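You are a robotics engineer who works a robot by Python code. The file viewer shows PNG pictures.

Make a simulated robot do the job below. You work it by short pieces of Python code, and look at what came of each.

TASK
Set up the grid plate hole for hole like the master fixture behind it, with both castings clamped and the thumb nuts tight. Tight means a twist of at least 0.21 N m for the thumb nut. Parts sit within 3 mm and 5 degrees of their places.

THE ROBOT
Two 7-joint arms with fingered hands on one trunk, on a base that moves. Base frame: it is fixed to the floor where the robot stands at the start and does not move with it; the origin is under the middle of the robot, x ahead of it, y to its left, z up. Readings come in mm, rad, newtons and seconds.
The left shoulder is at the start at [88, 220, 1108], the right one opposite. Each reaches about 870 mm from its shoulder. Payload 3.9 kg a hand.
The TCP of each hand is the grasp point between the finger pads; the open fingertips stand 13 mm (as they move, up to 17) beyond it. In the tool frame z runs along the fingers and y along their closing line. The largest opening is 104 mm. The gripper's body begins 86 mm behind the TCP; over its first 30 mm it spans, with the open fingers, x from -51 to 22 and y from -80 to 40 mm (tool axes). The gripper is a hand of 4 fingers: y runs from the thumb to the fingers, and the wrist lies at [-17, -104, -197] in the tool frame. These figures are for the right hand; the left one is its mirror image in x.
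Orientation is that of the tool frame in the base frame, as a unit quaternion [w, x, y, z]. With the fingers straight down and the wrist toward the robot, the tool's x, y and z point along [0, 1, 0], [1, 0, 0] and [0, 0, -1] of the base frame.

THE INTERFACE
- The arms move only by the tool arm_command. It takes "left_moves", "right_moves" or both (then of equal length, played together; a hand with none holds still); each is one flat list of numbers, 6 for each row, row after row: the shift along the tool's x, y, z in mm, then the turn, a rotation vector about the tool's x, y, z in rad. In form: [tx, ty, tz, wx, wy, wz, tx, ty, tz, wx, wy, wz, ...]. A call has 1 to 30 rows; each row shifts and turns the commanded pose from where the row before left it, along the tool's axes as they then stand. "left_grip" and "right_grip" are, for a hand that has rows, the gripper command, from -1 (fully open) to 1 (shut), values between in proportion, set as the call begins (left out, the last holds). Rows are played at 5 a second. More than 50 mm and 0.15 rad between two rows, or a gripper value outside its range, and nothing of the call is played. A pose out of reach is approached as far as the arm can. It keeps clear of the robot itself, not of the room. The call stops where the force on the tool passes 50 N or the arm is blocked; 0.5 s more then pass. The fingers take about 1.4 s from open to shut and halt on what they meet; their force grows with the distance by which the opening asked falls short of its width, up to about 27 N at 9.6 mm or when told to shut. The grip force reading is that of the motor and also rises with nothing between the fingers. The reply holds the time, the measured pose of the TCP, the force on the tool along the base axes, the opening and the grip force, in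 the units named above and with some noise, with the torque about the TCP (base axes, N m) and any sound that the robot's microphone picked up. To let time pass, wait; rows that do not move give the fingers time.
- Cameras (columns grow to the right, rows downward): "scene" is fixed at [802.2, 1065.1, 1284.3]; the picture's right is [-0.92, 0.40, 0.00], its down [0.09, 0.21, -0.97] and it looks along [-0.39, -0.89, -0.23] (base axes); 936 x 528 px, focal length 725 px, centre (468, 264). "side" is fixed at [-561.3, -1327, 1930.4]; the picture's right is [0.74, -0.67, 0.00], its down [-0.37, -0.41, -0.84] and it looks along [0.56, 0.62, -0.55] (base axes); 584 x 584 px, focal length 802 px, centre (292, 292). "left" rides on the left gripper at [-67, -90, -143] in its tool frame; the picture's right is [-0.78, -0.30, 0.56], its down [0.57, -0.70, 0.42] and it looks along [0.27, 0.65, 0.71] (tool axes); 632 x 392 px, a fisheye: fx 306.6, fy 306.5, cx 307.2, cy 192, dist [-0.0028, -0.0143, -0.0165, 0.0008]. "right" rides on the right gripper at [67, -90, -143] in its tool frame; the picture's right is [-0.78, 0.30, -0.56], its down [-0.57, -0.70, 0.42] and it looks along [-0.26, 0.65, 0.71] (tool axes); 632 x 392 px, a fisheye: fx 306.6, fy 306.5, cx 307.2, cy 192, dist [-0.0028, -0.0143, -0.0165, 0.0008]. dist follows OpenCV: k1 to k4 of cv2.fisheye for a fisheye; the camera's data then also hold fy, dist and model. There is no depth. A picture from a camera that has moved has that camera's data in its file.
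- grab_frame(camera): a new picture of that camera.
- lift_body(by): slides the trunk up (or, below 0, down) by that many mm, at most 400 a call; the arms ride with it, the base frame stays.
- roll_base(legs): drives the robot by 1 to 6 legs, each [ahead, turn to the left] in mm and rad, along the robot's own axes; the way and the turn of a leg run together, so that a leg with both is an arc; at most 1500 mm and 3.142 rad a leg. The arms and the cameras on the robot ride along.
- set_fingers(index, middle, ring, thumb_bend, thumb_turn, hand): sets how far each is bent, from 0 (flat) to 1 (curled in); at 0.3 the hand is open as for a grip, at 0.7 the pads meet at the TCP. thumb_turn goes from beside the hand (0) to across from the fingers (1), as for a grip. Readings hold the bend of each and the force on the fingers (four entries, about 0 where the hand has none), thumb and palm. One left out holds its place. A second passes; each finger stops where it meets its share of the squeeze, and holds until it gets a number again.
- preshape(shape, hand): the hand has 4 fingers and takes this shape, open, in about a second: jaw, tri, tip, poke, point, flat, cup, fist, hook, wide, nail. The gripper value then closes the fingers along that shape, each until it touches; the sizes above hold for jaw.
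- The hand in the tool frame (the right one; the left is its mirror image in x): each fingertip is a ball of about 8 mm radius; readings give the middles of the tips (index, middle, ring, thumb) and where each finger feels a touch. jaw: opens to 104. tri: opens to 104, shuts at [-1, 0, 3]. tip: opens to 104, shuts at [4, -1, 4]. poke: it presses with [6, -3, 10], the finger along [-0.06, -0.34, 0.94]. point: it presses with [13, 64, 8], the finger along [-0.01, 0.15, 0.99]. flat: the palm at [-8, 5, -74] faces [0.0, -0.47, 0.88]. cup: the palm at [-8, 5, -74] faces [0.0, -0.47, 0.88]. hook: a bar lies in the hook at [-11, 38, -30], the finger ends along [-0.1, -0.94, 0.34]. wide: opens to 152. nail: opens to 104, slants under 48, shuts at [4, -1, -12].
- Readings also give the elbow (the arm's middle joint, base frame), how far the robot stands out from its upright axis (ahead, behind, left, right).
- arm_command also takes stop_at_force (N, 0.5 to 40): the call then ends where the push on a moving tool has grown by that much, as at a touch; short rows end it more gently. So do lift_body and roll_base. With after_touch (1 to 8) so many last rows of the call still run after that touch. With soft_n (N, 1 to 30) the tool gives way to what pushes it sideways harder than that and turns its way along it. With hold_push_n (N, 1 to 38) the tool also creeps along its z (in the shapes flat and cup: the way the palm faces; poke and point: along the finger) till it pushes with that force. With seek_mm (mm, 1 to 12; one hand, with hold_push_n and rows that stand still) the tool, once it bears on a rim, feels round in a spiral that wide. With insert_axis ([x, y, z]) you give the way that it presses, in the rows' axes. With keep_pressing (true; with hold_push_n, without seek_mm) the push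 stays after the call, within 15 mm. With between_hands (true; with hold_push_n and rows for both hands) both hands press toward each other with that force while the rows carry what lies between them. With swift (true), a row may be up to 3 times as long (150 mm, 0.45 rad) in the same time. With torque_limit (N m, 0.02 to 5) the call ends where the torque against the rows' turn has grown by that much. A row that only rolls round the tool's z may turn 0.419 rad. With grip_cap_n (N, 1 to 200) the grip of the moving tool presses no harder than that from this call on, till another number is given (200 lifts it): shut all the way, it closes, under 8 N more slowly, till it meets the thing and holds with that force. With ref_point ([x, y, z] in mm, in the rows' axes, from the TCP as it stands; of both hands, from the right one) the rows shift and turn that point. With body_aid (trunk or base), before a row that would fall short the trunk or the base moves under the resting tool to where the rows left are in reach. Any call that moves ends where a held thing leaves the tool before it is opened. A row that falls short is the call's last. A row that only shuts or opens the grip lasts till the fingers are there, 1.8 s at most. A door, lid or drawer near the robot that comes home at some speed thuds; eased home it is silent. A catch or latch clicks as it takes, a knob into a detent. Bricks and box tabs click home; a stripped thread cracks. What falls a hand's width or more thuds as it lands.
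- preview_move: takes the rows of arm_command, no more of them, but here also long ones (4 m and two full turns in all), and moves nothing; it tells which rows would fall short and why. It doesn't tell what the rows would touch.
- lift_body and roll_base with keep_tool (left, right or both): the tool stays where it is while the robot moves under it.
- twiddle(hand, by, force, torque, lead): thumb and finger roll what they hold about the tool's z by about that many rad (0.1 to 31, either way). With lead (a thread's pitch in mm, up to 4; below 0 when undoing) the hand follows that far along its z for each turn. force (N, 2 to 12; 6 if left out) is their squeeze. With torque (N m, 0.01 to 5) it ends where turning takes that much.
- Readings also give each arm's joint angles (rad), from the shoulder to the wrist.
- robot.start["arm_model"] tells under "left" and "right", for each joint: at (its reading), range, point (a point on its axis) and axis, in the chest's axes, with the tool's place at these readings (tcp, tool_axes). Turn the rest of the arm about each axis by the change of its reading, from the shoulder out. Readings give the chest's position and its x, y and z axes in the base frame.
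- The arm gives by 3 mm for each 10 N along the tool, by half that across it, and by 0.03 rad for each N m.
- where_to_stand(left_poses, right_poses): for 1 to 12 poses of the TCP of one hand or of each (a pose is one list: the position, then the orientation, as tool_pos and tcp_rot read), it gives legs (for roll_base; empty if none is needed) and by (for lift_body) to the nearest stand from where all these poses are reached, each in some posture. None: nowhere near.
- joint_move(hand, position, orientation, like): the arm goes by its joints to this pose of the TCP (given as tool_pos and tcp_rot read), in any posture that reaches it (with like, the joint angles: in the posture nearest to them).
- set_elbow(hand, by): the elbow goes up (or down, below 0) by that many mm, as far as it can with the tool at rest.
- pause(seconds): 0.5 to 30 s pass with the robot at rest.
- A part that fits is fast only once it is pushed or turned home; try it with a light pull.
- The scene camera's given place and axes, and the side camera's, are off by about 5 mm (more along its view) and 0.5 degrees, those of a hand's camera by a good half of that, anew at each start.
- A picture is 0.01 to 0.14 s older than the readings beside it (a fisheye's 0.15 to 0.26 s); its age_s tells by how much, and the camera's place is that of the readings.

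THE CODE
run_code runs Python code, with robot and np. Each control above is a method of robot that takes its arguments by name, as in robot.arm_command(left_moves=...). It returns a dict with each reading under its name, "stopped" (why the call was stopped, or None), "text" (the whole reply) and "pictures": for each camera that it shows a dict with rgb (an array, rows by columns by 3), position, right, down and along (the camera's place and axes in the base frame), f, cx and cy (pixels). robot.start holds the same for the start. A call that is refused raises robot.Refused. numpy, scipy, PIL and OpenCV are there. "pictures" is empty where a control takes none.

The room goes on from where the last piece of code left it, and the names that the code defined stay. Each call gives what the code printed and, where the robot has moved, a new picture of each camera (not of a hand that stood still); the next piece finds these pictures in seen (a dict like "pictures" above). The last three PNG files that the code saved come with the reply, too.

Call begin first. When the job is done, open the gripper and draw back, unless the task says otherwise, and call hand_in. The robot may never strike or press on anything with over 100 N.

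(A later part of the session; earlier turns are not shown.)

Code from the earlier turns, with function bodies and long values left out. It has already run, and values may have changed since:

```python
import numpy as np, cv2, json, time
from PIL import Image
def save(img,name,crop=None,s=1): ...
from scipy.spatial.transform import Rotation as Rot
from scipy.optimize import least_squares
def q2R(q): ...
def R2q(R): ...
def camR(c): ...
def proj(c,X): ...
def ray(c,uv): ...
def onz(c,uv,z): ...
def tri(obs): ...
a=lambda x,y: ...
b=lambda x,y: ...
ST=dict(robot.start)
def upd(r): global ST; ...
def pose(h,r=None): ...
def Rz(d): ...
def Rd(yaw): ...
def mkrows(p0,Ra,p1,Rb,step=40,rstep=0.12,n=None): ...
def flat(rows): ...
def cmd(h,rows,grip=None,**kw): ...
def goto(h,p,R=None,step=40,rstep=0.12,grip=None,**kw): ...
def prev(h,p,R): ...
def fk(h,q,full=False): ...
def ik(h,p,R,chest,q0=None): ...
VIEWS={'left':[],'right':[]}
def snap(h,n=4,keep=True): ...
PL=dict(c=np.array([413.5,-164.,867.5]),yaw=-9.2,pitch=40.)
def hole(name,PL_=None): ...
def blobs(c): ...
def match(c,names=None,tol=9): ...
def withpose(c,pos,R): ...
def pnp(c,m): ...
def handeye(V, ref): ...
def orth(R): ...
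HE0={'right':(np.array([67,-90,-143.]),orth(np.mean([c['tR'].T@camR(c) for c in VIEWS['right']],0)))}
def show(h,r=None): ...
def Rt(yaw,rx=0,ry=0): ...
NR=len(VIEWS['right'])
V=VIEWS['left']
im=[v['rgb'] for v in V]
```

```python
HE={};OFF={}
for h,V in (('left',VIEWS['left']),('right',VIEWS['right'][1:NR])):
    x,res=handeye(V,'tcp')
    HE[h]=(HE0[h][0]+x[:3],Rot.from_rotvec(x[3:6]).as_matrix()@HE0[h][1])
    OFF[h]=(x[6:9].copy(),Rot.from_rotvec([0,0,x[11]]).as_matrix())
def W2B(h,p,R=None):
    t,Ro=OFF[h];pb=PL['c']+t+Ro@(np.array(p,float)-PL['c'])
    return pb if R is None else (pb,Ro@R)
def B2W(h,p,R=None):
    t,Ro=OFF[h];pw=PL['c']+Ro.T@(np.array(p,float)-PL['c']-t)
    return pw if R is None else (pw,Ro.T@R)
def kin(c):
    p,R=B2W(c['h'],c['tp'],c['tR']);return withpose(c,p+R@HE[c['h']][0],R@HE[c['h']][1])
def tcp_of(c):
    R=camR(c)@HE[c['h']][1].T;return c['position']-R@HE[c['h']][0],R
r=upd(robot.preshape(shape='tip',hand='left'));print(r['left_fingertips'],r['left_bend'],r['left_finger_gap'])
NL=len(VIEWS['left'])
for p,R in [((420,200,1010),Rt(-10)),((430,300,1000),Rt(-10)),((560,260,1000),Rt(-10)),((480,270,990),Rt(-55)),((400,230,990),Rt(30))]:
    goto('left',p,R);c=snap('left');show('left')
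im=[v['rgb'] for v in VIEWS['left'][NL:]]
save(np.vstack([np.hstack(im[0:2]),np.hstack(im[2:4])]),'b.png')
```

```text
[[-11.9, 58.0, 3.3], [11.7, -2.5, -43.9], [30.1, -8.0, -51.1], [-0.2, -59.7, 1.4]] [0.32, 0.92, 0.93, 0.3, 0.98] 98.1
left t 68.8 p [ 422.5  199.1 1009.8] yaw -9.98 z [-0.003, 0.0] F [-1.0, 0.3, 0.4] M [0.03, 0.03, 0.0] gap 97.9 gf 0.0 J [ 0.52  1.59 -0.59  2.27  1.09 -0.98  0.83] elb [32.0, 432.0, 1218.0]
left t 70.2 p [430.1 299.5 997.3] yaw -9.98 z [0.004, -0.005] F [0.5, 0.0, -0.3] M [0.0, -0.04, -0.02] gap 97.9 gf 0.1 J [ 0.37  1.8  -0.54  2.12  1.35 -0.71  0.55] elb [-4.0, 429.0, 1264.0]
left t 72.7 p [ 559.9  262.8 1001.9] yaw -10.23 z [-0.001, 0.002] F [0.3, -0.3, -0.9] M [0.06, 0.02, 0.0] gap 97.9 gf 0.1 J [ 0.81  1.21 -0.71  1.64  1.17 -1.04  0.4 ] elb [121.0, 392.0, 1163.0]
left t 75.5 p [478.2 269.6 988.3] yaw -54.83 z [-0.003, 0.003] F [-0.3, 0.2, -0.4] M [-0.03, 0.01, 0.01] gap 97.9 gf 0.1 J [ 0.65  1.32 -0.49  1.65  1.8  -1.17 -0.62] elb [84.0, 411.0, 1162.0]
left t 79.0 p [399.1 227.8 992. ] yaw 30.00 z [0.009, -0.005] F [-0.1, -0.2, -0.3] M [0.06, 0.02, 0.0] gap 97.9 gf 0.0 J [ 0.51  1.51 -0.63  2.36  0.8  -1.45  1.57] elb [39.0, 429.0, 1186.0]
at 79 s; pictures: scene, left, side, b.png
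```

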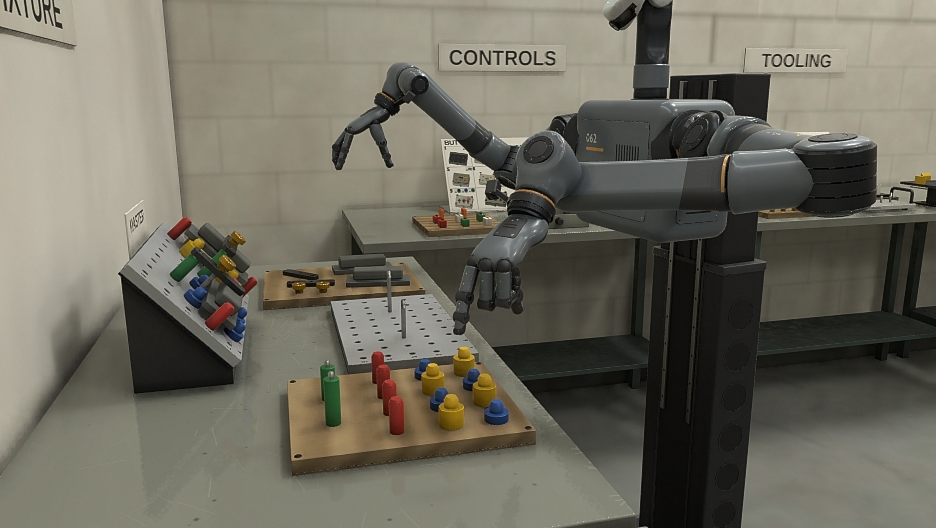

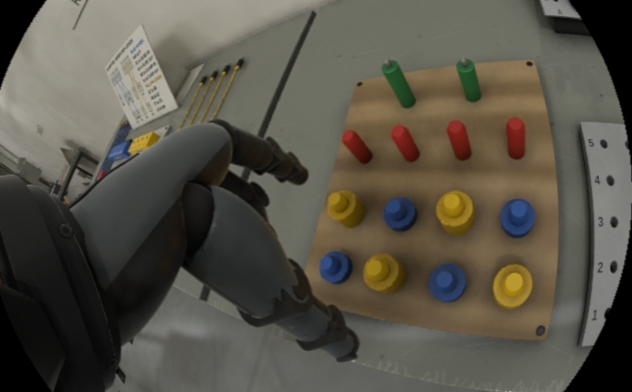

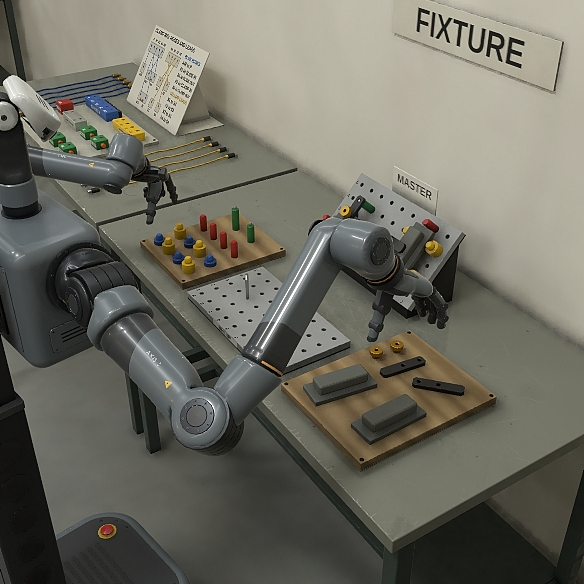

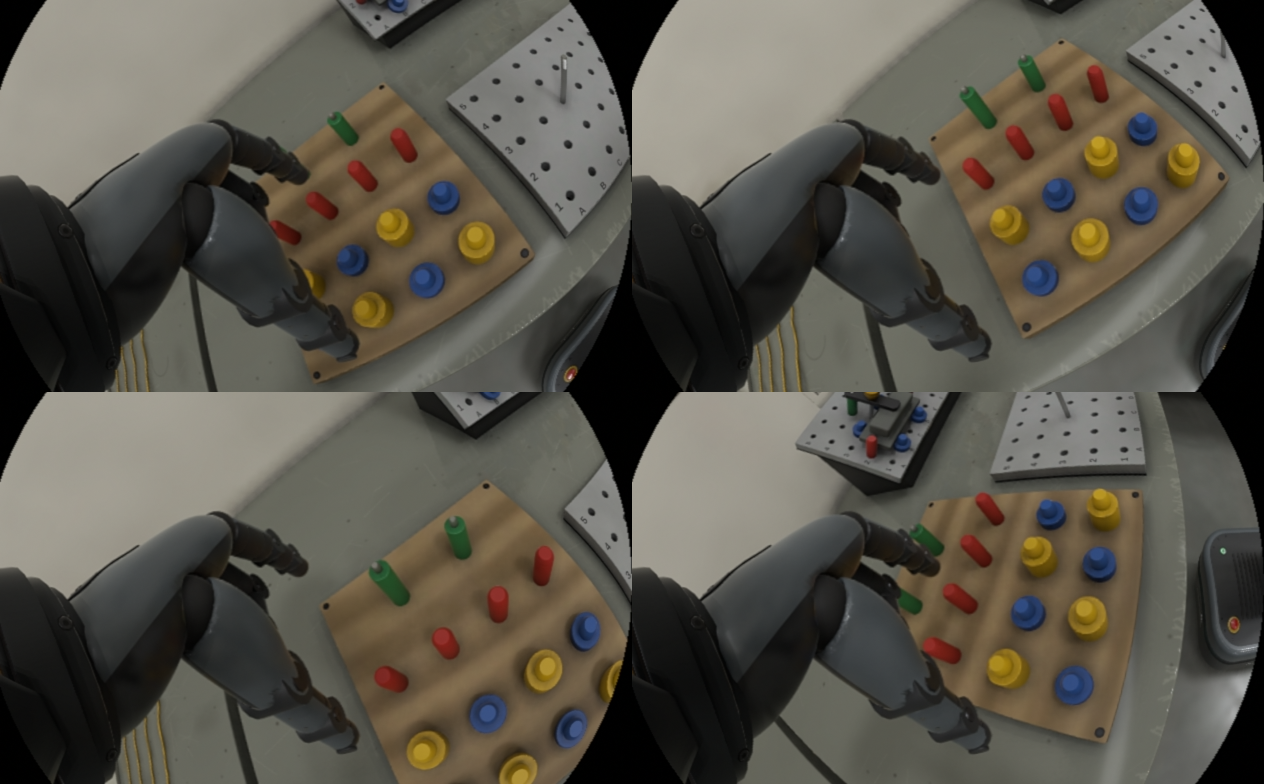

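```python
def cscore(rgb,col):
    f=rgb.astype(np.float32);R,G,B=f[...,0],f[...,1],f[...,2];s=R+G+B+15
    if col=='red': return ((R-G)/s-0.07)/(0.42-0.07)
    if col=='blue': return ((B-R)/s+0.12)/(0.30+0.12)
    if col=='green': return ((G-R)/s+0.06)/(0.32+0.06)
    if col=='yellow': return (1-3*B/s-0.36)/(0.86-0.36)
def contour_pts(c,col,uv0,thr=0.5,up=4,rad=45):
    u,v=np.round(uv0).astype(int);x0,y0=max(u-rad,0),max(v-rad,0)
    sc=cscore(c['rgb'][y0:v+rad,x0:u+rad],col)
    if sc.size==0 or not(0<=u<632 and 0<=v<392): return None
    sc=cv2.resize(sc,None,fx=up,fy=up,interpolation=cv2.INTER_CUBIC)
    n,lab=cv2.connectedComponents((sc>thr).astype(np.uint8))
    k=lab[(v-y0)*up,(u-x0)*up]
    if k==0:return None
    cs,_=cv2.findContours((lab==k).astype(np.uint8),cv2.RETR_EXTERNAL,cv2.CHAIN_APPROX_NONE)
    p=max(cs,key=len)[:,0,:].astype(float)
    return ((p+0.5)/up-0.5+[x0,y0])[::6]
ANG=np.linspace(0,2*np.pi,40,endpoint=False)
from scipy.spatial import ConvexHull
def hulls(c,p,R,prof):
    H=[]
    for seg in prof:
        X=np.vstack([np.stack([r*np.cos(ANG),r*np.sin(ANG),0*ANG+z],1) for z,r in seg])@R.T+p
        uv=proj(c,X);H.append(uv[ConvexHull(uv).vertices])
    return H
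def sdf(H,pts):
    best=None
    for P_ in H:
        e=np.roll(P_,-1,0)-P_;n=np.stack([e[:,1],-e[:,0]],1);n/=np.linalg.norm(n,axis=1)[:,None]
        d=(pts@n.T-(P_*n).sum(1)).max(1);best=d if best is None else np.minimum(best,d)
    return best
def profile(col,a):
    if col in('blue','yellow'): return [[(0,a[0]),(a[1],a[0])],[(a[1],a[2]),(a[3]-5,a[2]),(a[3],a[2]-1.5)]]
    if col=='red': return [[(0,a[0]),(a[1]-5,a[0]),(a[1],a[0]-2)]]
    return [[(0,a[0]),(a[1],a[0])]]
def overlay(c,items,name,crop=None,s=4,pts=None):
    im=c['rgb'];x0=y0=0
    if crop is not None: x0,y0,x1,y1=[int(t) for t in crop];x0=max(x0,0);y0=max(y0,0);im=im[y0:y1,x0:x1]
    im=cv2.resize(im,None,fx=s,fy=s,interpolation=cv2.INTER_CUBIC)
    T=lambda P_:np.round(((np.array(P_)-[x0,y0]+0.5)*s-0.5)*16).astype(np.int32)
    for P_ in items: cv2.polylines(im,[T(P_)],True,(0,255,255),1,cv2.LINE_AA,4)
    if pts is not None:
        for p in T(pts): cv2.circle(im,tuple(int(t) for t in p),24,(255,0,255),-1,cv2.LINE_AA,4)
    if name: Image.fromarray(im).save(name)
    return im
TV=[kin(c) for c in VIEWS['left'][NL:]]
c=TV[4];ZT=868.
px={'y1':(513,287),'b1':(448,283),'y2':(384,274),'b2':(335,268),'b3':(518,219),'y3':(455,214),'b4':(400,214),'y4':(346,209),'r1':(516,138),'r2':(459,140),'r3':(405,143),'r4':(357,146),'g1':(469,81),'g2':(399,85)}
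COL={'y':'yellow','b':'blue','r':'red','g':'green'};MID={'y':15,'b':9,'r':19,'g':22}
PART={k:np.r_[onz(c,v,ZT+MID[k[0]])[:2],ZT] for k,v in px.items()}
OBS=[]
for i,c in enumerate(TV):
    for k,p in PART.items():
        uv=proj(c,p+[0,0,MID[k[0]]])[0];pts=contour_pts(c,COL[k[0]],uv)
        if pts is None or pts[:,0].max()>612 or pts[:,0].min()<3:continue
        if (i,k) in [(0,'y4'),(0,'r4'),(3,'g1'),(3,'g2')]:continue
        OBS.append((i,k,pts))
keys=list(PART);print(len(OBS))
def unpack(x):
    pos={k:np.r_[x[2*j:2*j+2],ZT] for j,k in enumerate(keys)};a=x[28:]
    dims={'b':a[0:4],'y':a[4:8],'r':a[8:10],'g1':a[10:12],'g2':a[[10,12]]};cs=[]
    for i,c in enumerate(TV):
        d=a[13+6*i:19+6*i];cs.append(withpose(c,c['position']+d[:3],Rot.from_rotvec(d[3:]/200).as_matrix()@camR(c)))
    return pos,dims,cs
def f(x):
    pos,dims,cs=unpack(x)
    return np.concatenate([sdf(hulls(cs[i],pos[k],np.eye(3),profile(COL[k[0]],dims[k if k[0]=='g' else k[0]])),pts)*0.5 for i,k,pts in OBS]+[x[41:]*np.tile([1,1,1,3,3,3],5)])
x0=np.r_[np.ravel([PART[k][:2] for k in keys]),14,10,6,24,14,22,6,36,7,40,8,42,54,np.zeros(30)]
t0=time.time();s=least_squares(f,x0,loss='soft_l1',f_scale=0.4,max_nfev=12,x_scale=1,diff_step=None);print(time.time()-t0,np.std(s.fun)*2)
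pos,dims,cs=unpack(s.x);print(dims);print(s.x[41:].reshape(-1,6))
for k in keys: print(k,pos[k],Rz(-PL['yaw'])@(pos[k]-PL['c']))
overlay(cs[4],[h for k in keys for h in hulls(cs[4],pos[k],np.eye(3),profile(COL[k[0]],dims[k if k[0]=='g' else k[0]]))],'a.png',(300,40,570,340),4);
```

```text
61
59.94942045211792 1.205005310479674
{'b': array([15.37, 10.48,  8.13, 23.95]), 'y': array([14.67, 24.08,  7.83, 37.48]), 'r': array([ 8.57, 43.3 ]), 'g1': array([ 8.29, 43.47]), 'g2': array([ 8.29, 58.26])}
[[ 0.71 -0.09 -0.65 -0.06  0.03 -0.02]
 [-0.23 -0.03  1.02 -0.01  0.06 -0.33]
 [ 0.2   0.01 -0.98 -0.05  0.26  0.19]
 [ 0.16  0.34  1.4  -0.   -0.02 -0.22]
 [ 1.43  0.33  0.07  0.06 -0.09  0.1 ]]
y1 [391.97 109.83 868.  ] [-58.87 266.35   0.5 ]
b1 [400.9  164.82 868.  ] [-58.84 322.05   0.5 ]
y2 [409.86 220.45 868.  ] [-58.9 378.4   0.5]
b2 [418.95 275.71 868.  ] [-58.76 434.4    0.5 ]
b3 [451.34  99.7  868.  ] [  1.35 265.84   0.5 ]
y3 [459.97 155.67 868.  ] [  0.93 322.47   0.5 ]
b4 [469.4  210.67 868.  ] [  1.44 378.27   0.5 ]
y4 [478.03 266.15 868.  ] [  1.09 434.42   0.5 ]
r1 [520.4   88.91 868.  ] [ 71.25 266.22   0.5 ]
r2 [529.3  144.22 868.  ] [ 71.2  322.25   0.5 ]
r3 [538.18 199.61 868.  ] [ 71.11 378.34   0.5 ]
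r4 [547.2  254.85 868.  ] [ 71.18 434.32   0.5 ]
g1 [601.67 120.36 868.  ] [146.44 310.27   0.5 ]
g2 [614.04 199.45 868.  ] [146.02 390.31   0.5 ]
at 79 s; pictures: a.png
```

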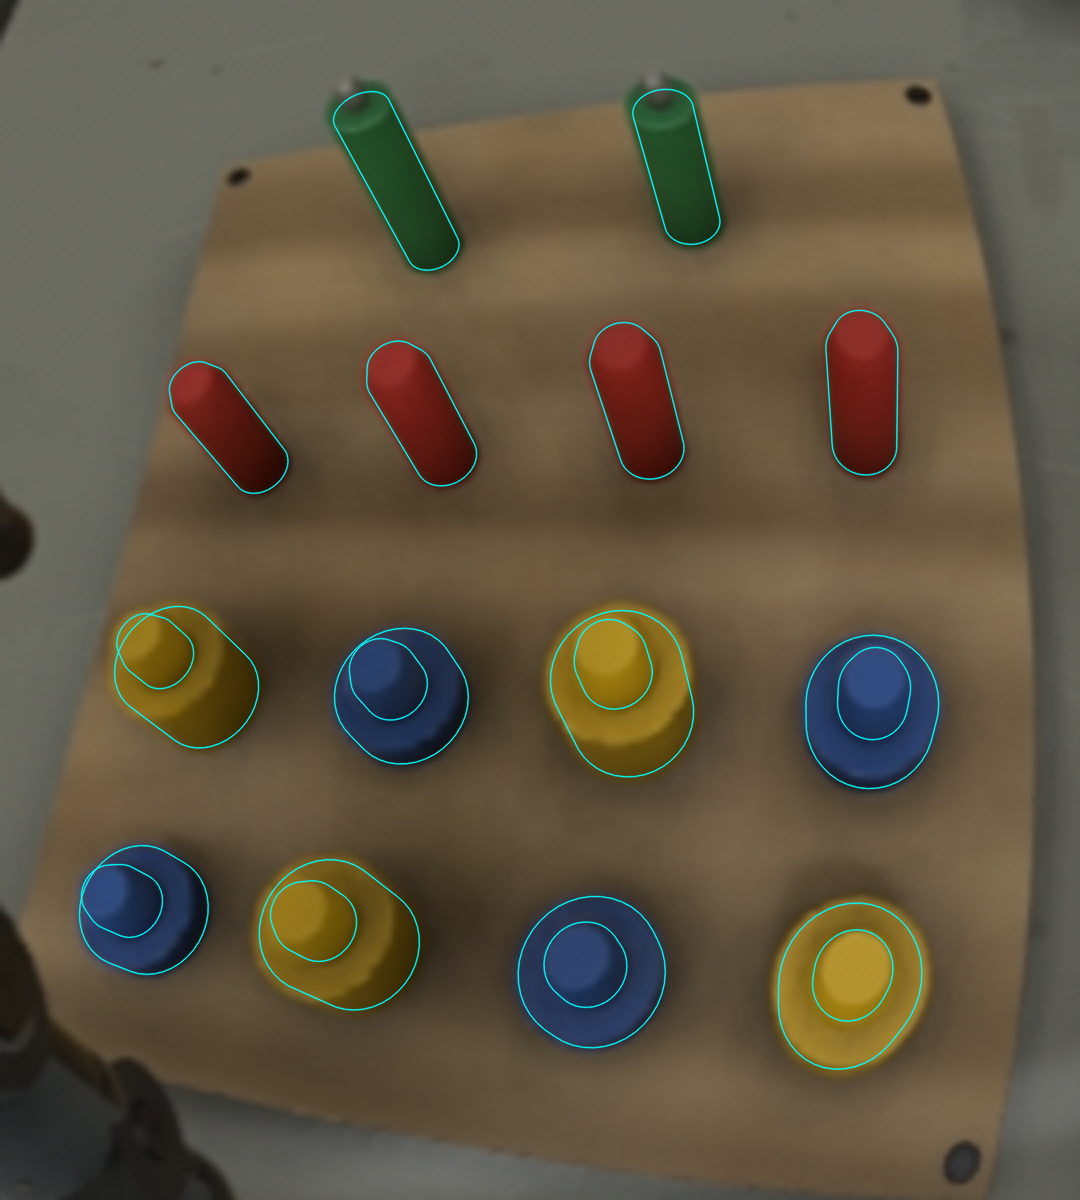

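```python
for k in keys: PART[k]=pos[k].copy()
def grip(h,g,n=1,**kw): return cmd(h,[[0]*6]*n,g,**kw)
goto('left',(400,230,1080),Rt(0));goto('left',(450,470,1090),Rt(-30));show('left')
def gridov(c,h,plane='yz',s=5):
    p,R=pose(h);L_=[]
    ax=R[:,1] if plane=='yz' else R[:,0]
    for a in range(-80,121,20): L_.append(proj(c,[p+a*ax+z*R[:,2] for z in(-120,20)]))
    for z in range(-120,21,20): L_.append(proj(c,[p+a*ax+z*R[:,2] for a in(-80,120)]))
    u,v=proj(c,p)[0]
    return overlay(c,L_,None,(u-135,v-140,u+105,v+30),3)
ims=[]
for sh in('tip','tri','jaw'):
    upd(robot.preshape(shape=sh,hand='left'))
    for g in(0.3,0.7):
        r=grip('left',g);r=upd(robot.pause(seconds=0.5));print(sh,g,r['left_finger_gap'],r['left_fingertips'],r['left_bend'])
        c=robot.grab_frame(camera='scene')['pictures']['scene'];ims.append(gridov(c,'left')[:500,:710])
save(np.vstack([np.hstack(ims[0:2]),np.hstack(ims[2:4]),np.hstack(ims[4:6])]),'a.png')
```

```text
left t 82.5 p [ 450.   468.6 1089.5] yaw -29.84 z [-0.0, -0.007] F [0.1, -0.2, 0.3] M [-0.01, 0.0, 0.02] gap 97.9 gf 0.1 J [ 0.64  1.6  -0.38  1.33  1.96 -1.27 -0.6 ] elb [36.0, 426.0, 1225.0]
tip 0.3 36.7 [[-8.8, 24.9, 4.2], [11.0, -3.4, -46.4], [29.5, -7.2, -54.3], [0.3, -26.8, 2.9]] [0.57, 0.93, 0.95, 0.56, 1.0]
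tip 0.7 14.7 [[-8.1, 14.2, 4.0], [10.3, -3.1, -44.4], [29.5, -7.2, -54.3], [-0.1, -15.6, 2.6]] [0.64, 0.93, 0.95, 0.64, 1.0]
tri 0.3 33.9 [[-9.0, 25.5, 3.8], [10.4, 27.2, 4.0], [29.5, -7.2, -54.3], [-0.5, -26.2, 3.9]] [0.55, 0.56, 0.95, 0.57, 1.0]
tri 0.7 14.4 [[-8.6, 14.8, 3.9], [10.4, 16.5, 3.8], [30.2, -6.4, -54.2], [0.9, -17.1, 2.4]] [0.64, 0.64, 0.95, 0.64, 1.0]
jaw 0.3 36.6 [[-9.1, 25.5, 4.2], [11.7, 26.2, 3.5], [32.8, 26.4, 0.1], [-1.3, -26.0, 2.5]] [0.56, 0.56, 0.56, 0.55, 1.0]
jaw 0.7 14.2 [[-7.5, 15.5, 4.0], [10.4, 15.0, 3.1], [31.0, 15.6, -0.5], [-0.1, -16.3, 3.0]] [0.64, 0.64, 0.64, 0.65, 1.0]
at 97 s; pictures: scene, left, side, a.png
```

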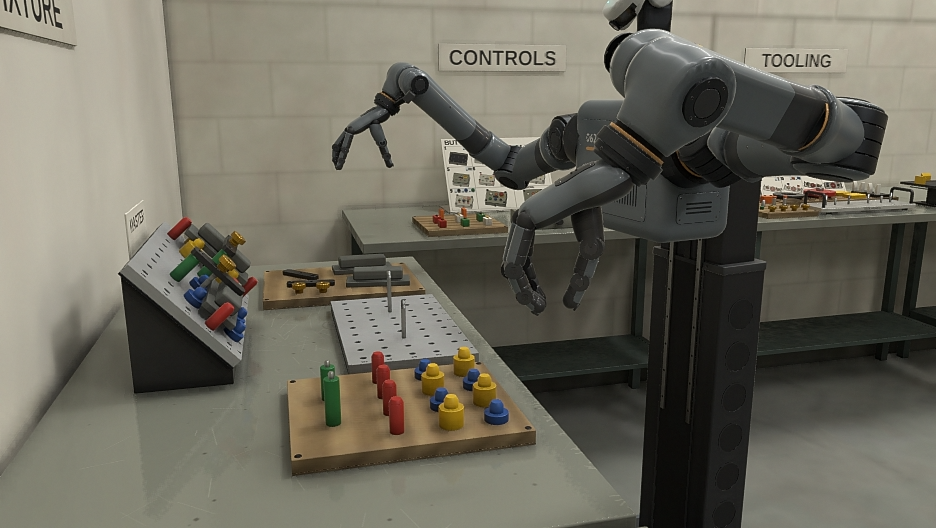

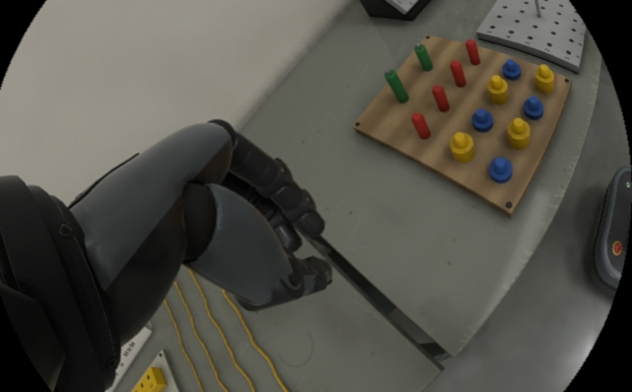

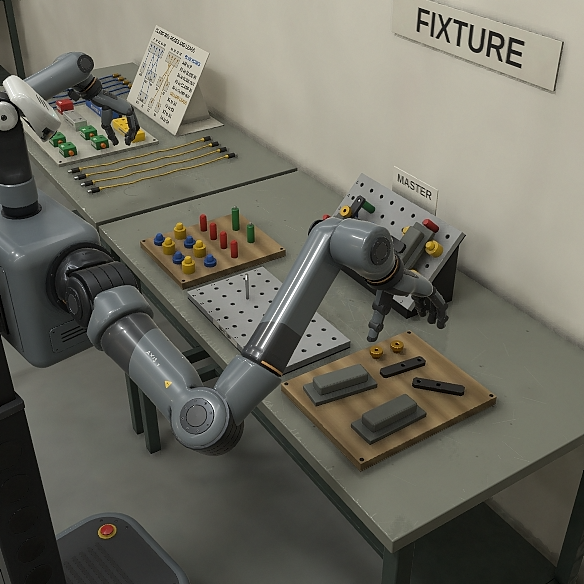

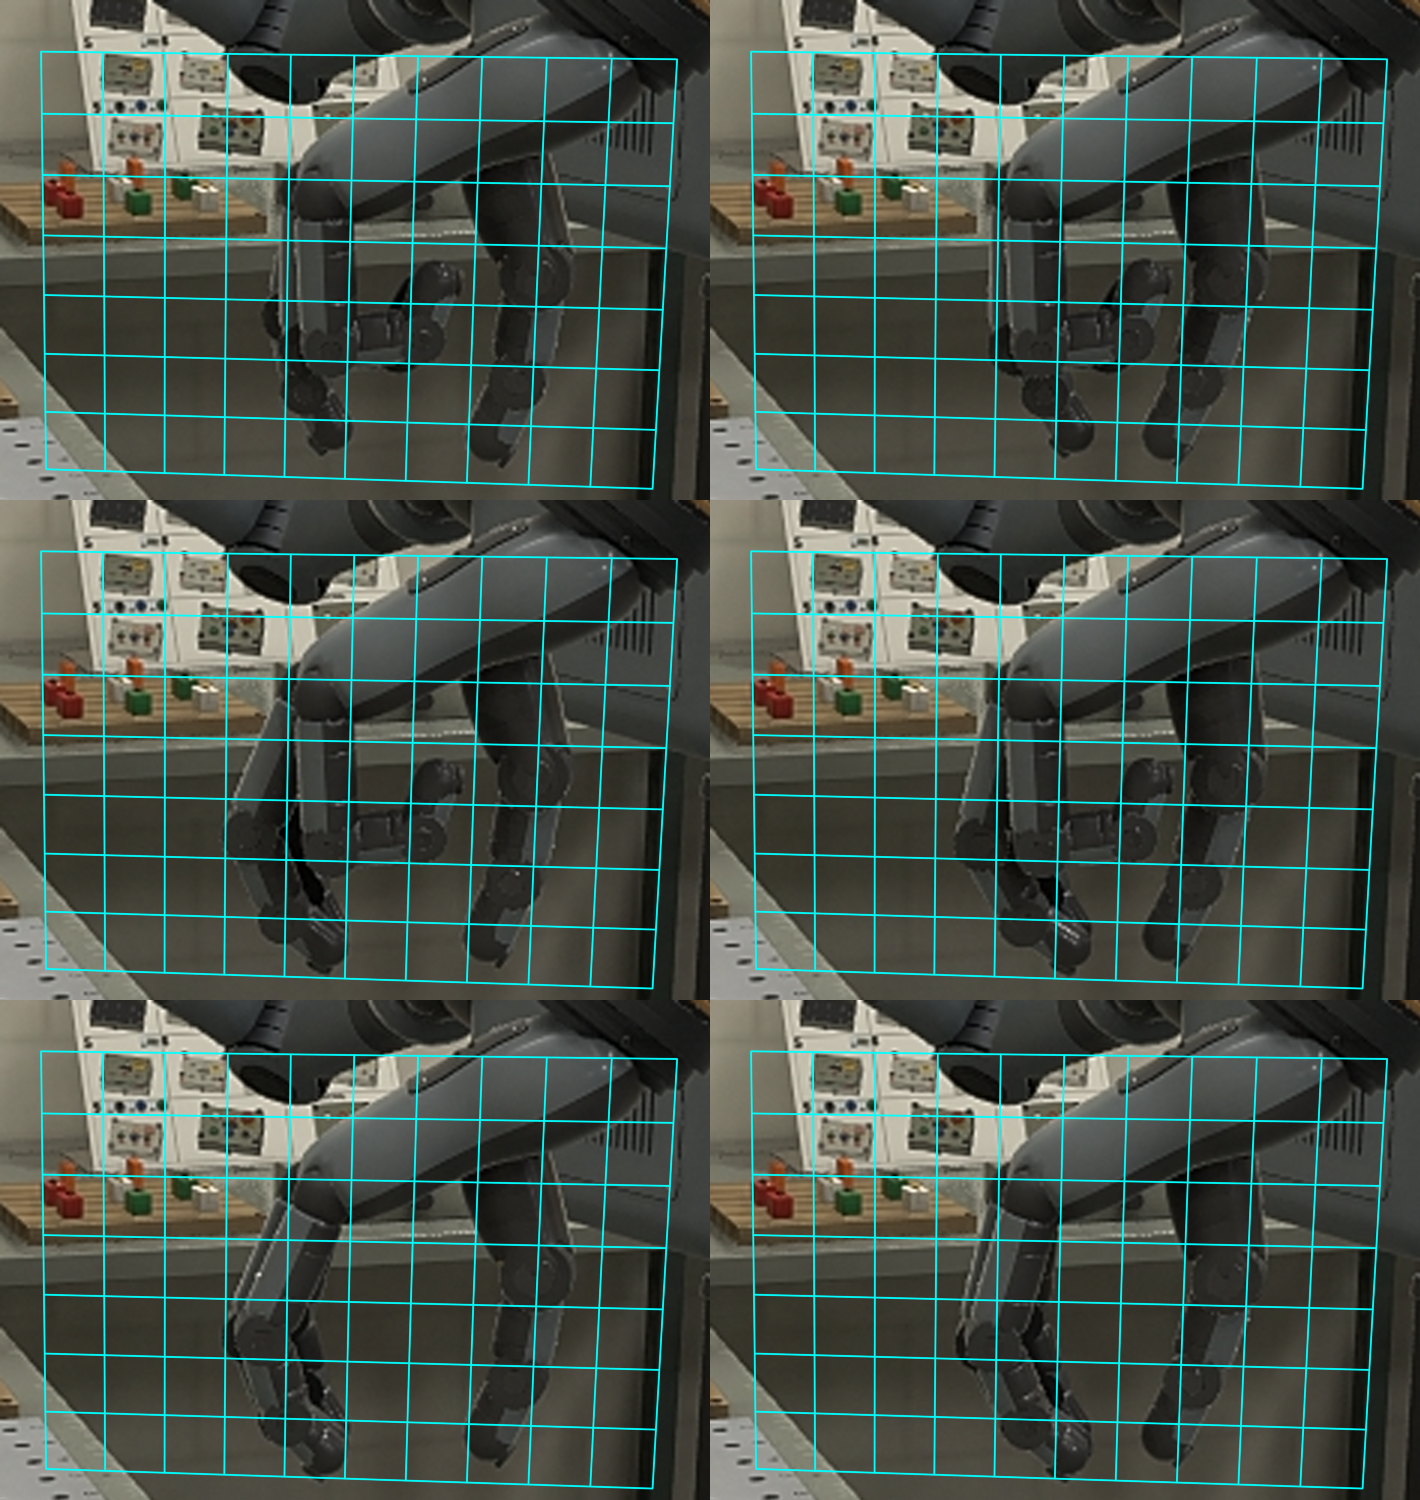

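```python
def handsph(h,w,shape='tri',ring=None):
    # w: y of the tip middles. returns spheres (x,y,z,r) in the tool frame
    t=(w-16)/10.;ch=[]
    fing=lambda x,xt,dz=0:[(x,28,-83,10),(x,47+4*t,-33-t+dz,9.5),(xt,31+10*t,-4-2*t+dz,8.5),(xt,w,4+dz,8.5)]
    curl=lambda x:[(x,28,-83,10),(x,27,-33,9.5),(x,-4,-33,9),(x,-7,-52,8.5)]
    ch.append(fing(-11,-9))
    ch.append(fing(11,10.5) if shape!='tip' else [(11,28,-83,10),(11,29,-31,9.5),(11,0,-30,9),(11,-3,-45,8.5)])
    if ring=='flat': ch.append([(32,28,-83,10),(35,105,-20,9)])
    else: ch.append(curl(31) if shape!='jaw' else fing(33,32,-3))
    ch.append([(0,-27,-88,17),(0,-32-7*t,-52,13),(0,-24-9*t,-15,10),(0,-w,3,8.5)])
    for x in(-12,10,32): ch.append([(x,28,-86,12),(x,-25,-108,16)])
    S_=np.vstack([np.linspace(a,b,9) for c_ in ch for a,b in zip(c_[:-1],c_[1:])])
    if h=='right':S_[:,0]*=-1
    return S_
CYL={'b':[(15.7,12),(8,28)],'y':[(15.7,26),(8,42)],'r':[(8.2,44)],'g1':[(8.5,44),(3.5,54)],'g2':[(8.5,58),(3.5,68)]}
typ=lambda k:k if k[0]=='g' else k[0]
def obstacles(parts,skip=None):
    o=[(*hole('C3')[:2],4.2,PL['c'][2]+72,'sC3'),(*hole('G3')[:2],4.2,PL['c'][2]+86,'sG3')]
    for k,p in parts.items():
        if k!=skip:o+=[(p[0],p[1],r,p[2]+z,k) for r,z in CYL[typ(k)]]
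    return o
def clear(h,p,R,w,obs,shape='tri',ring=None):
    S_=handsph(h,w,shape,ring);X=S_[:,:3]@R.T+p;best=(99,None)
    for x,y,r,z,k in obs:
        d=(np.hypot(np.maximum(np.hypot(X[:,0]-x,X[:,1]-y)-r,0),np.maximum(X[:,2]-z,0))-S_[:,3]).min()
        if d<best[0]:best=(round(float(d),1),k)
    return best
GH={'b':13,'y':22,'r':36,'g1':38,'g2':50};RAD={'b':15.5,'y':15.5,'r':8,'g1':8.3,'g2':8.3}
YW=np.arange(-90,61,10)
def table(k,p,parts,h='left',**kw):
    t=typ(k);o=obstacles(parts,k)
    return [int(min(clear(h,p+[0,0,GH[t]],Rd(PL['yaw']+y),RAD[t]+8+e,o,**kw)[0] for e in(0,5))) for y in YW]
print('yaw  ',YW.tolist())
plan=[('b2','B1'),('y2','J2'),('y1','J4'),('b1','D1'),('y4','G4'),('y3','G2'),('b4','B3'),('b3','D3'),('g1','C4'),('g2','F3'),('r1','E2'),('r2','A2'),('r3','H1'),('r4','H5')]
pp={k:v.copy() for k,v in PART.items()}
for k,n in plan:
    print(k,'pick',table(k,pp[k],pp));pp[k]=hole(n);print('   ',n,table(k,pp[k],pp))
```

```text
yaw   [-90, -80, -70, -60, -50, -40, -30, -20, -10, 0, 10, 20, 30, 40, 50, 60]
b2 pick [-8, -9, -8, -5, 2, 3, -4, -8, -8, -7, -8, -8, -3, 4, 11, 5]
    B1 [36, 34, 34, 30, 25, 22, 24, 23, 23, 26, 33, 41, 49, 57, 63, 67]
y2 pick [0, -4, -2, 3, 7, 9, 5, 0, 0, 2, 0, 0, 6, 10, 13, 11]
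    J2 [38, 44, 46, 46, 45, 45, 45, 44, 40, 36, 34, 34, 30, 25, 22, 24]
y1 pick [5, 5, 7, 11, 13, 9, 4, 0, 0, 2, 0, 1, 6, 9, 5, 1]
    J4 [38, 34, 32, 31, 33, 33, 28, 24, 22, 21, 22, 24, 28, 33, 37, 34]
b1 pick [12, 11, 8, 4, 1, 3, -3, -8, -8, -7, -8, -8, -3, 4, 11, 15]
    D1 [23, 23, 26, 30, 34, 37, 34, 34, 33, 26, 23, 23, 24, 22, 21, 16]
y4 pick [0, -4, -2, 3, 7, 11, 9, 4, 3, 6, 3, 4, 10, 17, 15, 11]
    G4 [13, 11, 12, 15, 12, 7, 1, -4, -10, -14, -10, -4, 1, 7, 6, 0]
y3 pick [0, -4, -2, 3, 7, 11, 9, 4, 3, 6, 3, 4, 10, 9, 5, 1]
    G2 [-4, -5, -6, -9, -9, -7, -4, -9, -9, -3, -9, -9, -4, 1, 8, 13]
b4 pick [21, 20, 16, 12, 11, 12, 7, 1, 0, 3, 0, 1, 7, 16, 18, 20]
    B3 [-3, -9, -9, -3, 3, 8, 13, 17, 21, 23, 23, 24, 19, 13, 7, 1]
b3 pick [21, 20, 17, 13, 11, 12, 8, 1, 0, 3, 0, 1, 7, 16, 19, 20]
    D3 [-13, -10, -4, 1, 7, 6, 0, -3, -4, -4, -5, -6, -9, -9, -7, -3]
g1 pick [30, 30, 32, 36, 40, 36, 33, 31, 30, 30, 32, 28, 25, 23, 24, 20]
    C4 [18, 22, 22, 19, 15, 10, 4, -1, -5, -7, -5, -1, 4, 10, 8, 3]
g2 pick [49, 52, 52, 49, 46, 44, 42, 39, 36, 34, 34, 34, 36, 39, 43, 47]
    F3 [-3, -9, -9, -2, 3, 8, 8, 10, 13, 17, 22, 21, 19, 14, 9, 4]
r1 pick [10, 11, 13, 17, 21, 26, 24, 21, 21, 21, 20, 19, 17, 15, 9, 3]
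    E2 [2, 4, -2, -6, -4, -4, -6, -2, 4, 12, 12, 9, 8, 10, 9, 8]
r2 pick [10, 11, 13, 17, 21, 26, 24, 22, 21, 21, 20, 19, 17, 15, 9, 3]
    A2 [16, 12, 9, 8, 10, 9, 8, 10, 13, 17, 22, 21, 19, 18, 18, 19]
r3 pick [10, 11, 13, 17, 21, 26, 23, 21, 21, 21, 20, 19, 17, 15, 9, 3]
    H1 [10, 7, 2, 1, 3, 2, 1, 3, 8, 10, 7, 2, 1, 3, 2, 1]
r4 pick [99, 99, 99, 99, 99, 99, 99, 99, 99, 99, 99, 99, 99, 99, 99, 99]
    H5 [11, 15, 15, 13, 12, 12, 13, 15, 17, 20, 17, 15, 13, 12, 12, 13]
at 97 s; pictures: none, as the robot has not moved
```

```python
from scipy.ndimage import map_coordinates as mapc
PROF={'b':[[(0,15.),(12,15.)],[(12,8.),(22,8.),(27,6.)]],'y':[[(0,15.),(26,15.)],[(26,8.),(36,8.),(41,6.)]],'r':[[(0,8.),(39,8.),(44,6.)]],'g1':[[(0,8.),(44,8.)]],'g2':[[(0,8.),(58,8.)]]}
def samples(H,sp=1.5):
    P_=[];N_=[]
    for i,h in enumerate(H):
        hh=np.vstack([h,h[:1]]);e=np.diff(hh,axis=0);l=np.linalg.norm(e,axis=1);s=np.r_[0,np.cumsum(l)]
        t=np.arange(0,s[-1],sp);k=np.clip(np.searchsorted(s,t,side='right')-1,0,len(e)-1)
        p=hh[k]+e[k]*((t-s[k])/l[k])[:,None];n=np.stack([e[k,1],-e[k,0]],1)/l[k][:,None]
        ok=np.ones(len(p),bool)
        for j,h2 in enumerate(H):
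            if j!=i: ok&=sdf([h2],p)>1.0
        P_.append(p[ok]);N_.append(n[ok])
    return np.vstack(P_),np.vstack(N_)
def sampim(c,P_):
    im=c['rgb'].astype(np.float32)
    return np.stack([mapc(im[...,k],[P_[...,1],P_[...,0]],order=1,mode='nearest') for k in range(3)],-1)
def edges(c,p,n,col,rng=3.,dark=62,mincon=18):
    ts=np.arange(-rng-2.5,rng+2.51,0.25);I=sampim(c,p[:,None,:]+ts[None,:,None]*n[:,None,:]);out=[]
    for i in range(len(p)):
        if not(4<p[i,0]<615 and 4<p[i,1]<387):continue
        L_=I[i]
        if col:
            sc=cscore(L_,col);g=sc[:-8]-sc[8:]
        else: g=np.linalg.norm(L_[:-8]-L_[8:],axis=1)
        k=int(np.argmax(g[6:-6]))+10
        a=L_[k-10:k-6].mean(0);b=L_[k+7:k+11].mean(0)
        if col and (cscore(a,col)<0.55 or cscore(b,col)>0.45):continue
        if np.linalg.norm(a-b)<mincon:continue
        if dark and b.max()<dark and b.max()-b.min()<14:continue
        t=np.clip((L_[k-8:k+9]-b)@(a-b)/((a-b)@(a-b)),-0.1,1.1)
        out.append(p[i]+n[i]*(ts[k-8]-0.125+0.25*t.sum()))
    return np.array(out).reshape(-1,2)
def handmask_ok(c,pts,margin=2.):
    # drop points that the hand model covers
    h=c['h'];tp=c['tips'];w=(tp[0,1]-tp[3,1])/2;S_=handsph(h,w,ST[h+'_shape'] if ST[h+'_shape'] in('tip','tri','jaw') else 'tip')
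    cc=withpose(c,HE[h][0],HE[h][1]);uv=proj(cc,S_[:,:3]);r=306*S_[:,3]/np.linalg.norm(S_[:,:3]-HE[h][0],axis=1)
    return (np.linalg.norm(pts[:,None]-uv[None],axis=2)-r).min(1)>margin
def part_edges(c,p,R,k,rng=3.,mask=True):
    s,n=samples(hulls(c,p,R,PROF[typ(k)]))
    if mask: ok=handmask_ok(c,s);s,n=s[ok],n[ok]
    return edges(c,s,n,COL[k[0]],rng) if len(s) else np.zeros((0,2))
INTRAY=set(keys)
def loc_tray(c,skip=()):
    c=kin(c);c0=c;x=np.zeros(6);I3=np.eye(3)
    mk=lambda x:withpose(c0,c0['position']+x[:3],Rot.from_rotvec(x[3:]/200).as_matrix()@camR(c0))
    for rng in(5,2.5):
        O=[]
        for k in INTRAY:
            if k in skip:continue
            uv=proj(c,PART[k])[0]
            if 10<uv[0]<600 and 10<uv[1]<385:
                e=part_edges(c,PART[k],I3,k,rng)
                if len(e)>8:O.append((k,e))
        f=lambda x:np.concatenate([sdf(hulls(mk(x),PART[k],I3,PROF[typ(k)]),e)*0.4 for k,e in O]+[x*[.1,.1,.5,1,1,1]])
        s=least_squares(f,x,loss='soft_l1',f_scale=0.2,max_nfev=10);x=s.x;c=mk(x)
    c['O']=O;c['dx']=x;c['err']=np.median(np.abs(s.fun))/0.4
    return c
def Ryaw(y): return Rd(PL['yaw']+y)
def gow(h,p,R,**kw):
    pb,Rb=W2B(h,p,R);return goto(h,pb,Rb,**kw)
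upd(robot.preshape(shape='tri',hand='left'))
gow('left',[460,300,1020],Ryaw(-40),grip=0.15)
gow('left',PART['y4']+[0,0,75],Ryaw(-40));c=snap('left');show('left');print(ST['left_fingertips'])
c=loc_tray(c);print(c['dx'],c['err'],tcp_of(c)[0]-PART['y4'])
overlay(c,[h for k,e in c['O'] for h in hulls(c,PART[k],np.eye(3),PROF[typ(k)])],'a.png',(240,60,600,392),4,np.vstack([e for k,e in c['O']]));
```

```text
left t 101.5 p [480.6 266.  941.3] yaw -49.14 z [0.003, -0.001] F [0.3, 0.4, -1.0] M [-0.01, 0.0, 0.0] gap 44.1 gf 0.1 J [ 0.62  1.34 -0.6   1.69  1.75 -1.   -0.53] elb [76.0, 415.0, 1156.0]
[[-9.2, 29.3, 3.8], [10.9, 29.1, 4.4], [30.1, -6.8, -54.7], [-0.4, -30.8, 3.1]]
[-0.14  1.18 -0.22 -1.35 -0.61 -0.14] 0.6669226625669467 [ 3.48  0.31 72.92]
at 101 s; pictures: scene, left, side, a.png
```

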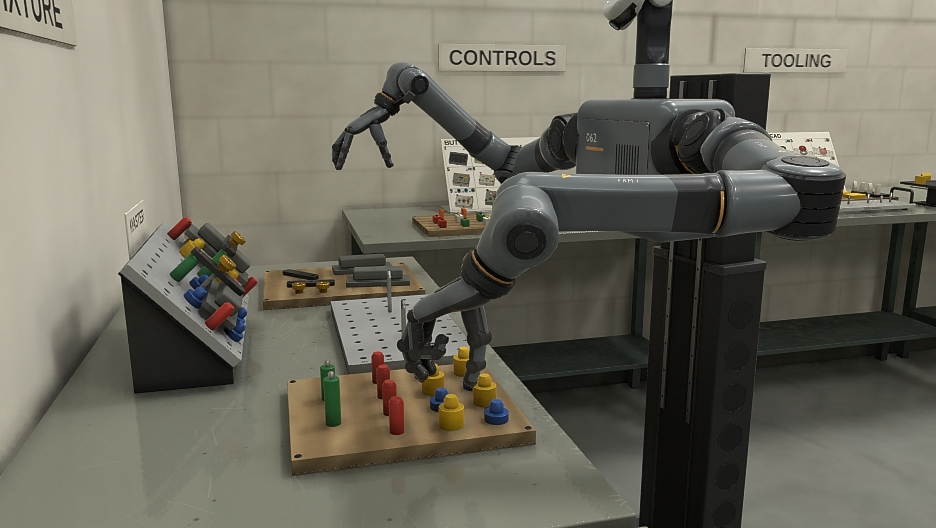

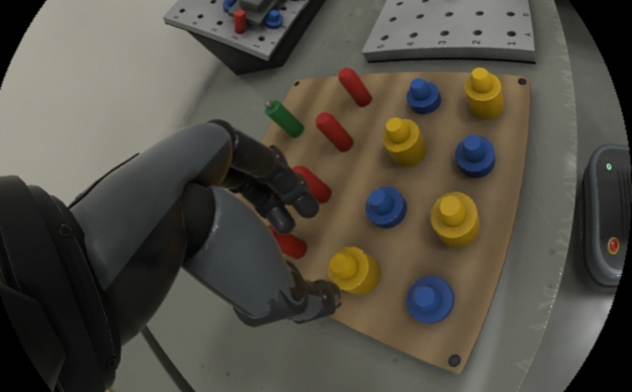

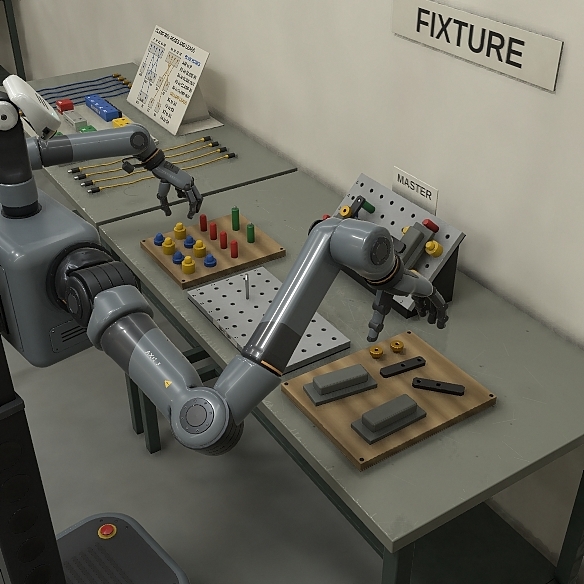

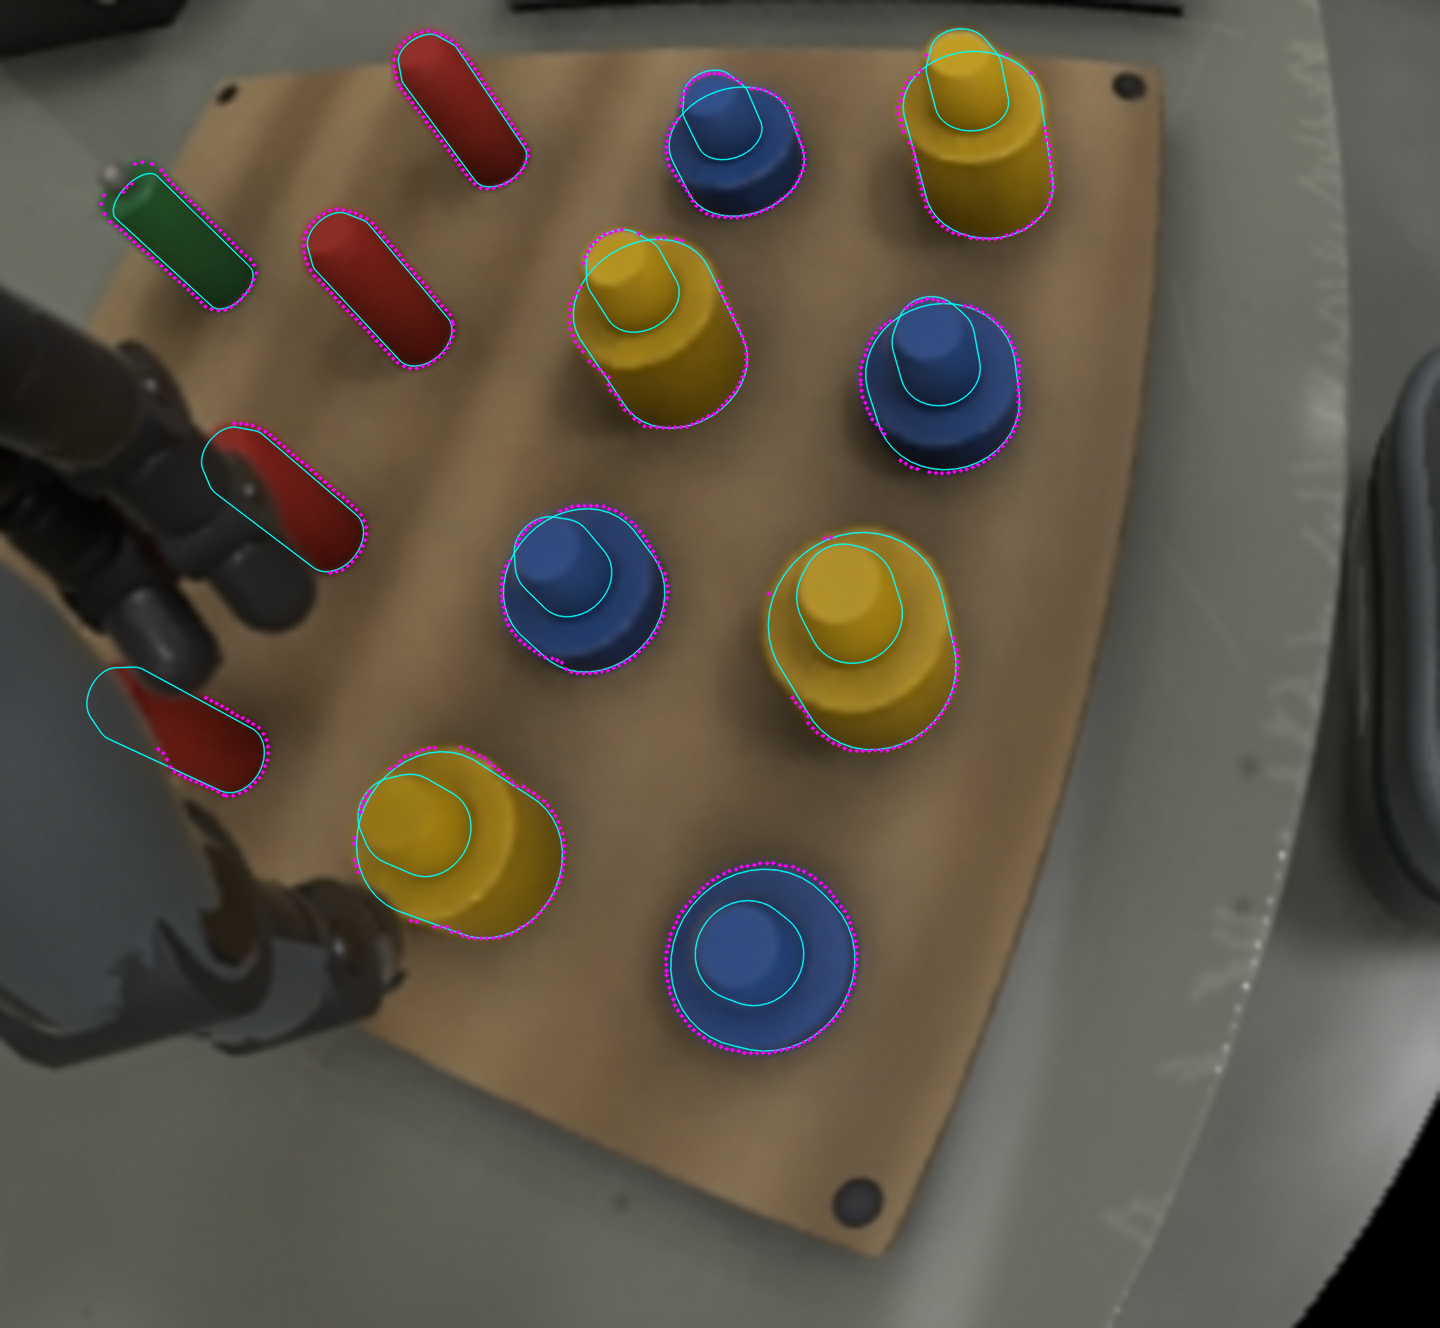

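```python
def edges(c,p,n,col,rng=3.,dark=62,mincon=18):
    ts=np.arange(-rng-2.5,rng+2.51,0.25);I=sampim(c,p[:,None,:]+ts[None,:,None]*n[:,None,:]);out=[]
    for i in range(len(p)):
        if not(4<p[i,0]<615 and 4<p[i,1]<387):continue
        L_=I[i];g=np.linalg.norm(L_[:-8]-L_[8:],axis=1)
        if col:
            sc=cscore(L_,col);g=g*np.clip(sc[:-8]-sc[8:],0,1)**0.5
        k=int(np.argmax(g[6:-6]))+10
        a=L_[k-10:k-6].mean(0);b=L_[k+7:k+11].mean(0)
        if col and (cscore(a,col)<0.4 or cscore(b,col)>0.5 or cscore(a,col)-cscore(b,col)<0.25):continue
        if np.linalg.norm(a-b)<mincon:continue
        if dark and b.max()<dark and b.max()-b.min()<14:continue
        t=np.clip((L_[k-8:k+9]-b)@(a-b)/((a-b)@(a-b)),-0.1,1.1)
        out.append(p[i]+n[i]*(ts[k-8]-0.125+0.25*t.sum()))
    return np.array(out).reshape(-1,2)
def rel(h,d,dR=None,step=20,n=None,grip=None,extra=0,**kw):
    p,R=pose(h);Ro=OFF[h][1];R1=R if dR is None else Ro@dR@Ro.T@R
    return cmd(h,mkrows(p,R,p+Ro@np.array(d,float),R1,step,0.1,n)+[[0]*6]*extra,grip,**kw)
def servo(h,c,p,R,**kw):
    p0,Ra=tcp_of(c);return rel(h,np.array(p)-p0,R@Ra.T,**kw)
def tilt(R): return np.degrees(np.abs(R[2,2])/R[2,2]*R[:2,2])
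servo('left',c,PART['y4']+[0,0,55],Ryaw(-40));c=loc_tray(snap('left'));print(c['dx'],c['err'],tcp_of(c)[0]-PART['y4'],tilt(tcp_of(c)[1]))
servo('left',c,PART['y4']+[0,0,22],Ryaw(-40),step=8,stop_at_force=5);c=loc_tray(snap('left'));print(c['dx'],c['err'],tcp_of(c)[0]-PART['y4'],tilt(tcp_of(c)[1]));show('left')
overlay(c,[h for k,e in c['O'] for h in hulls(c,PART[k],np.eye(3),PROF[typ(k)])],'a.png',(240,60,600,392),3,np.vstack([e for k,e in c['O']]));
```

```text
[-1.2   1.98 -1.3  -1.52 -0.46 -0.27] 0.8074470871352163 [-0.9  -0.48 53.48] [0.12 0.41]
[ 2.37  1.43 -0.32 -1.65 -0.5  -0.43] 0.7795231756086451 [-1.02  0.59 20.79] [0.12 0.08]
left t 104.7 p [473.7 266.4 889.3] yaw -49.04 z [-0.005, 0.007] F [-0.6, 0.8, 0.5] M [-0.01, 0.0, -0.02] gap 44.1 gf 0.1 J [ 0.56  1.29 -0.64  1.67  1.69 -0.93 -0.56] elb [73.0, 412.0, 1136.0]
at 105 s; pictures: scene, left, side, a.png
```

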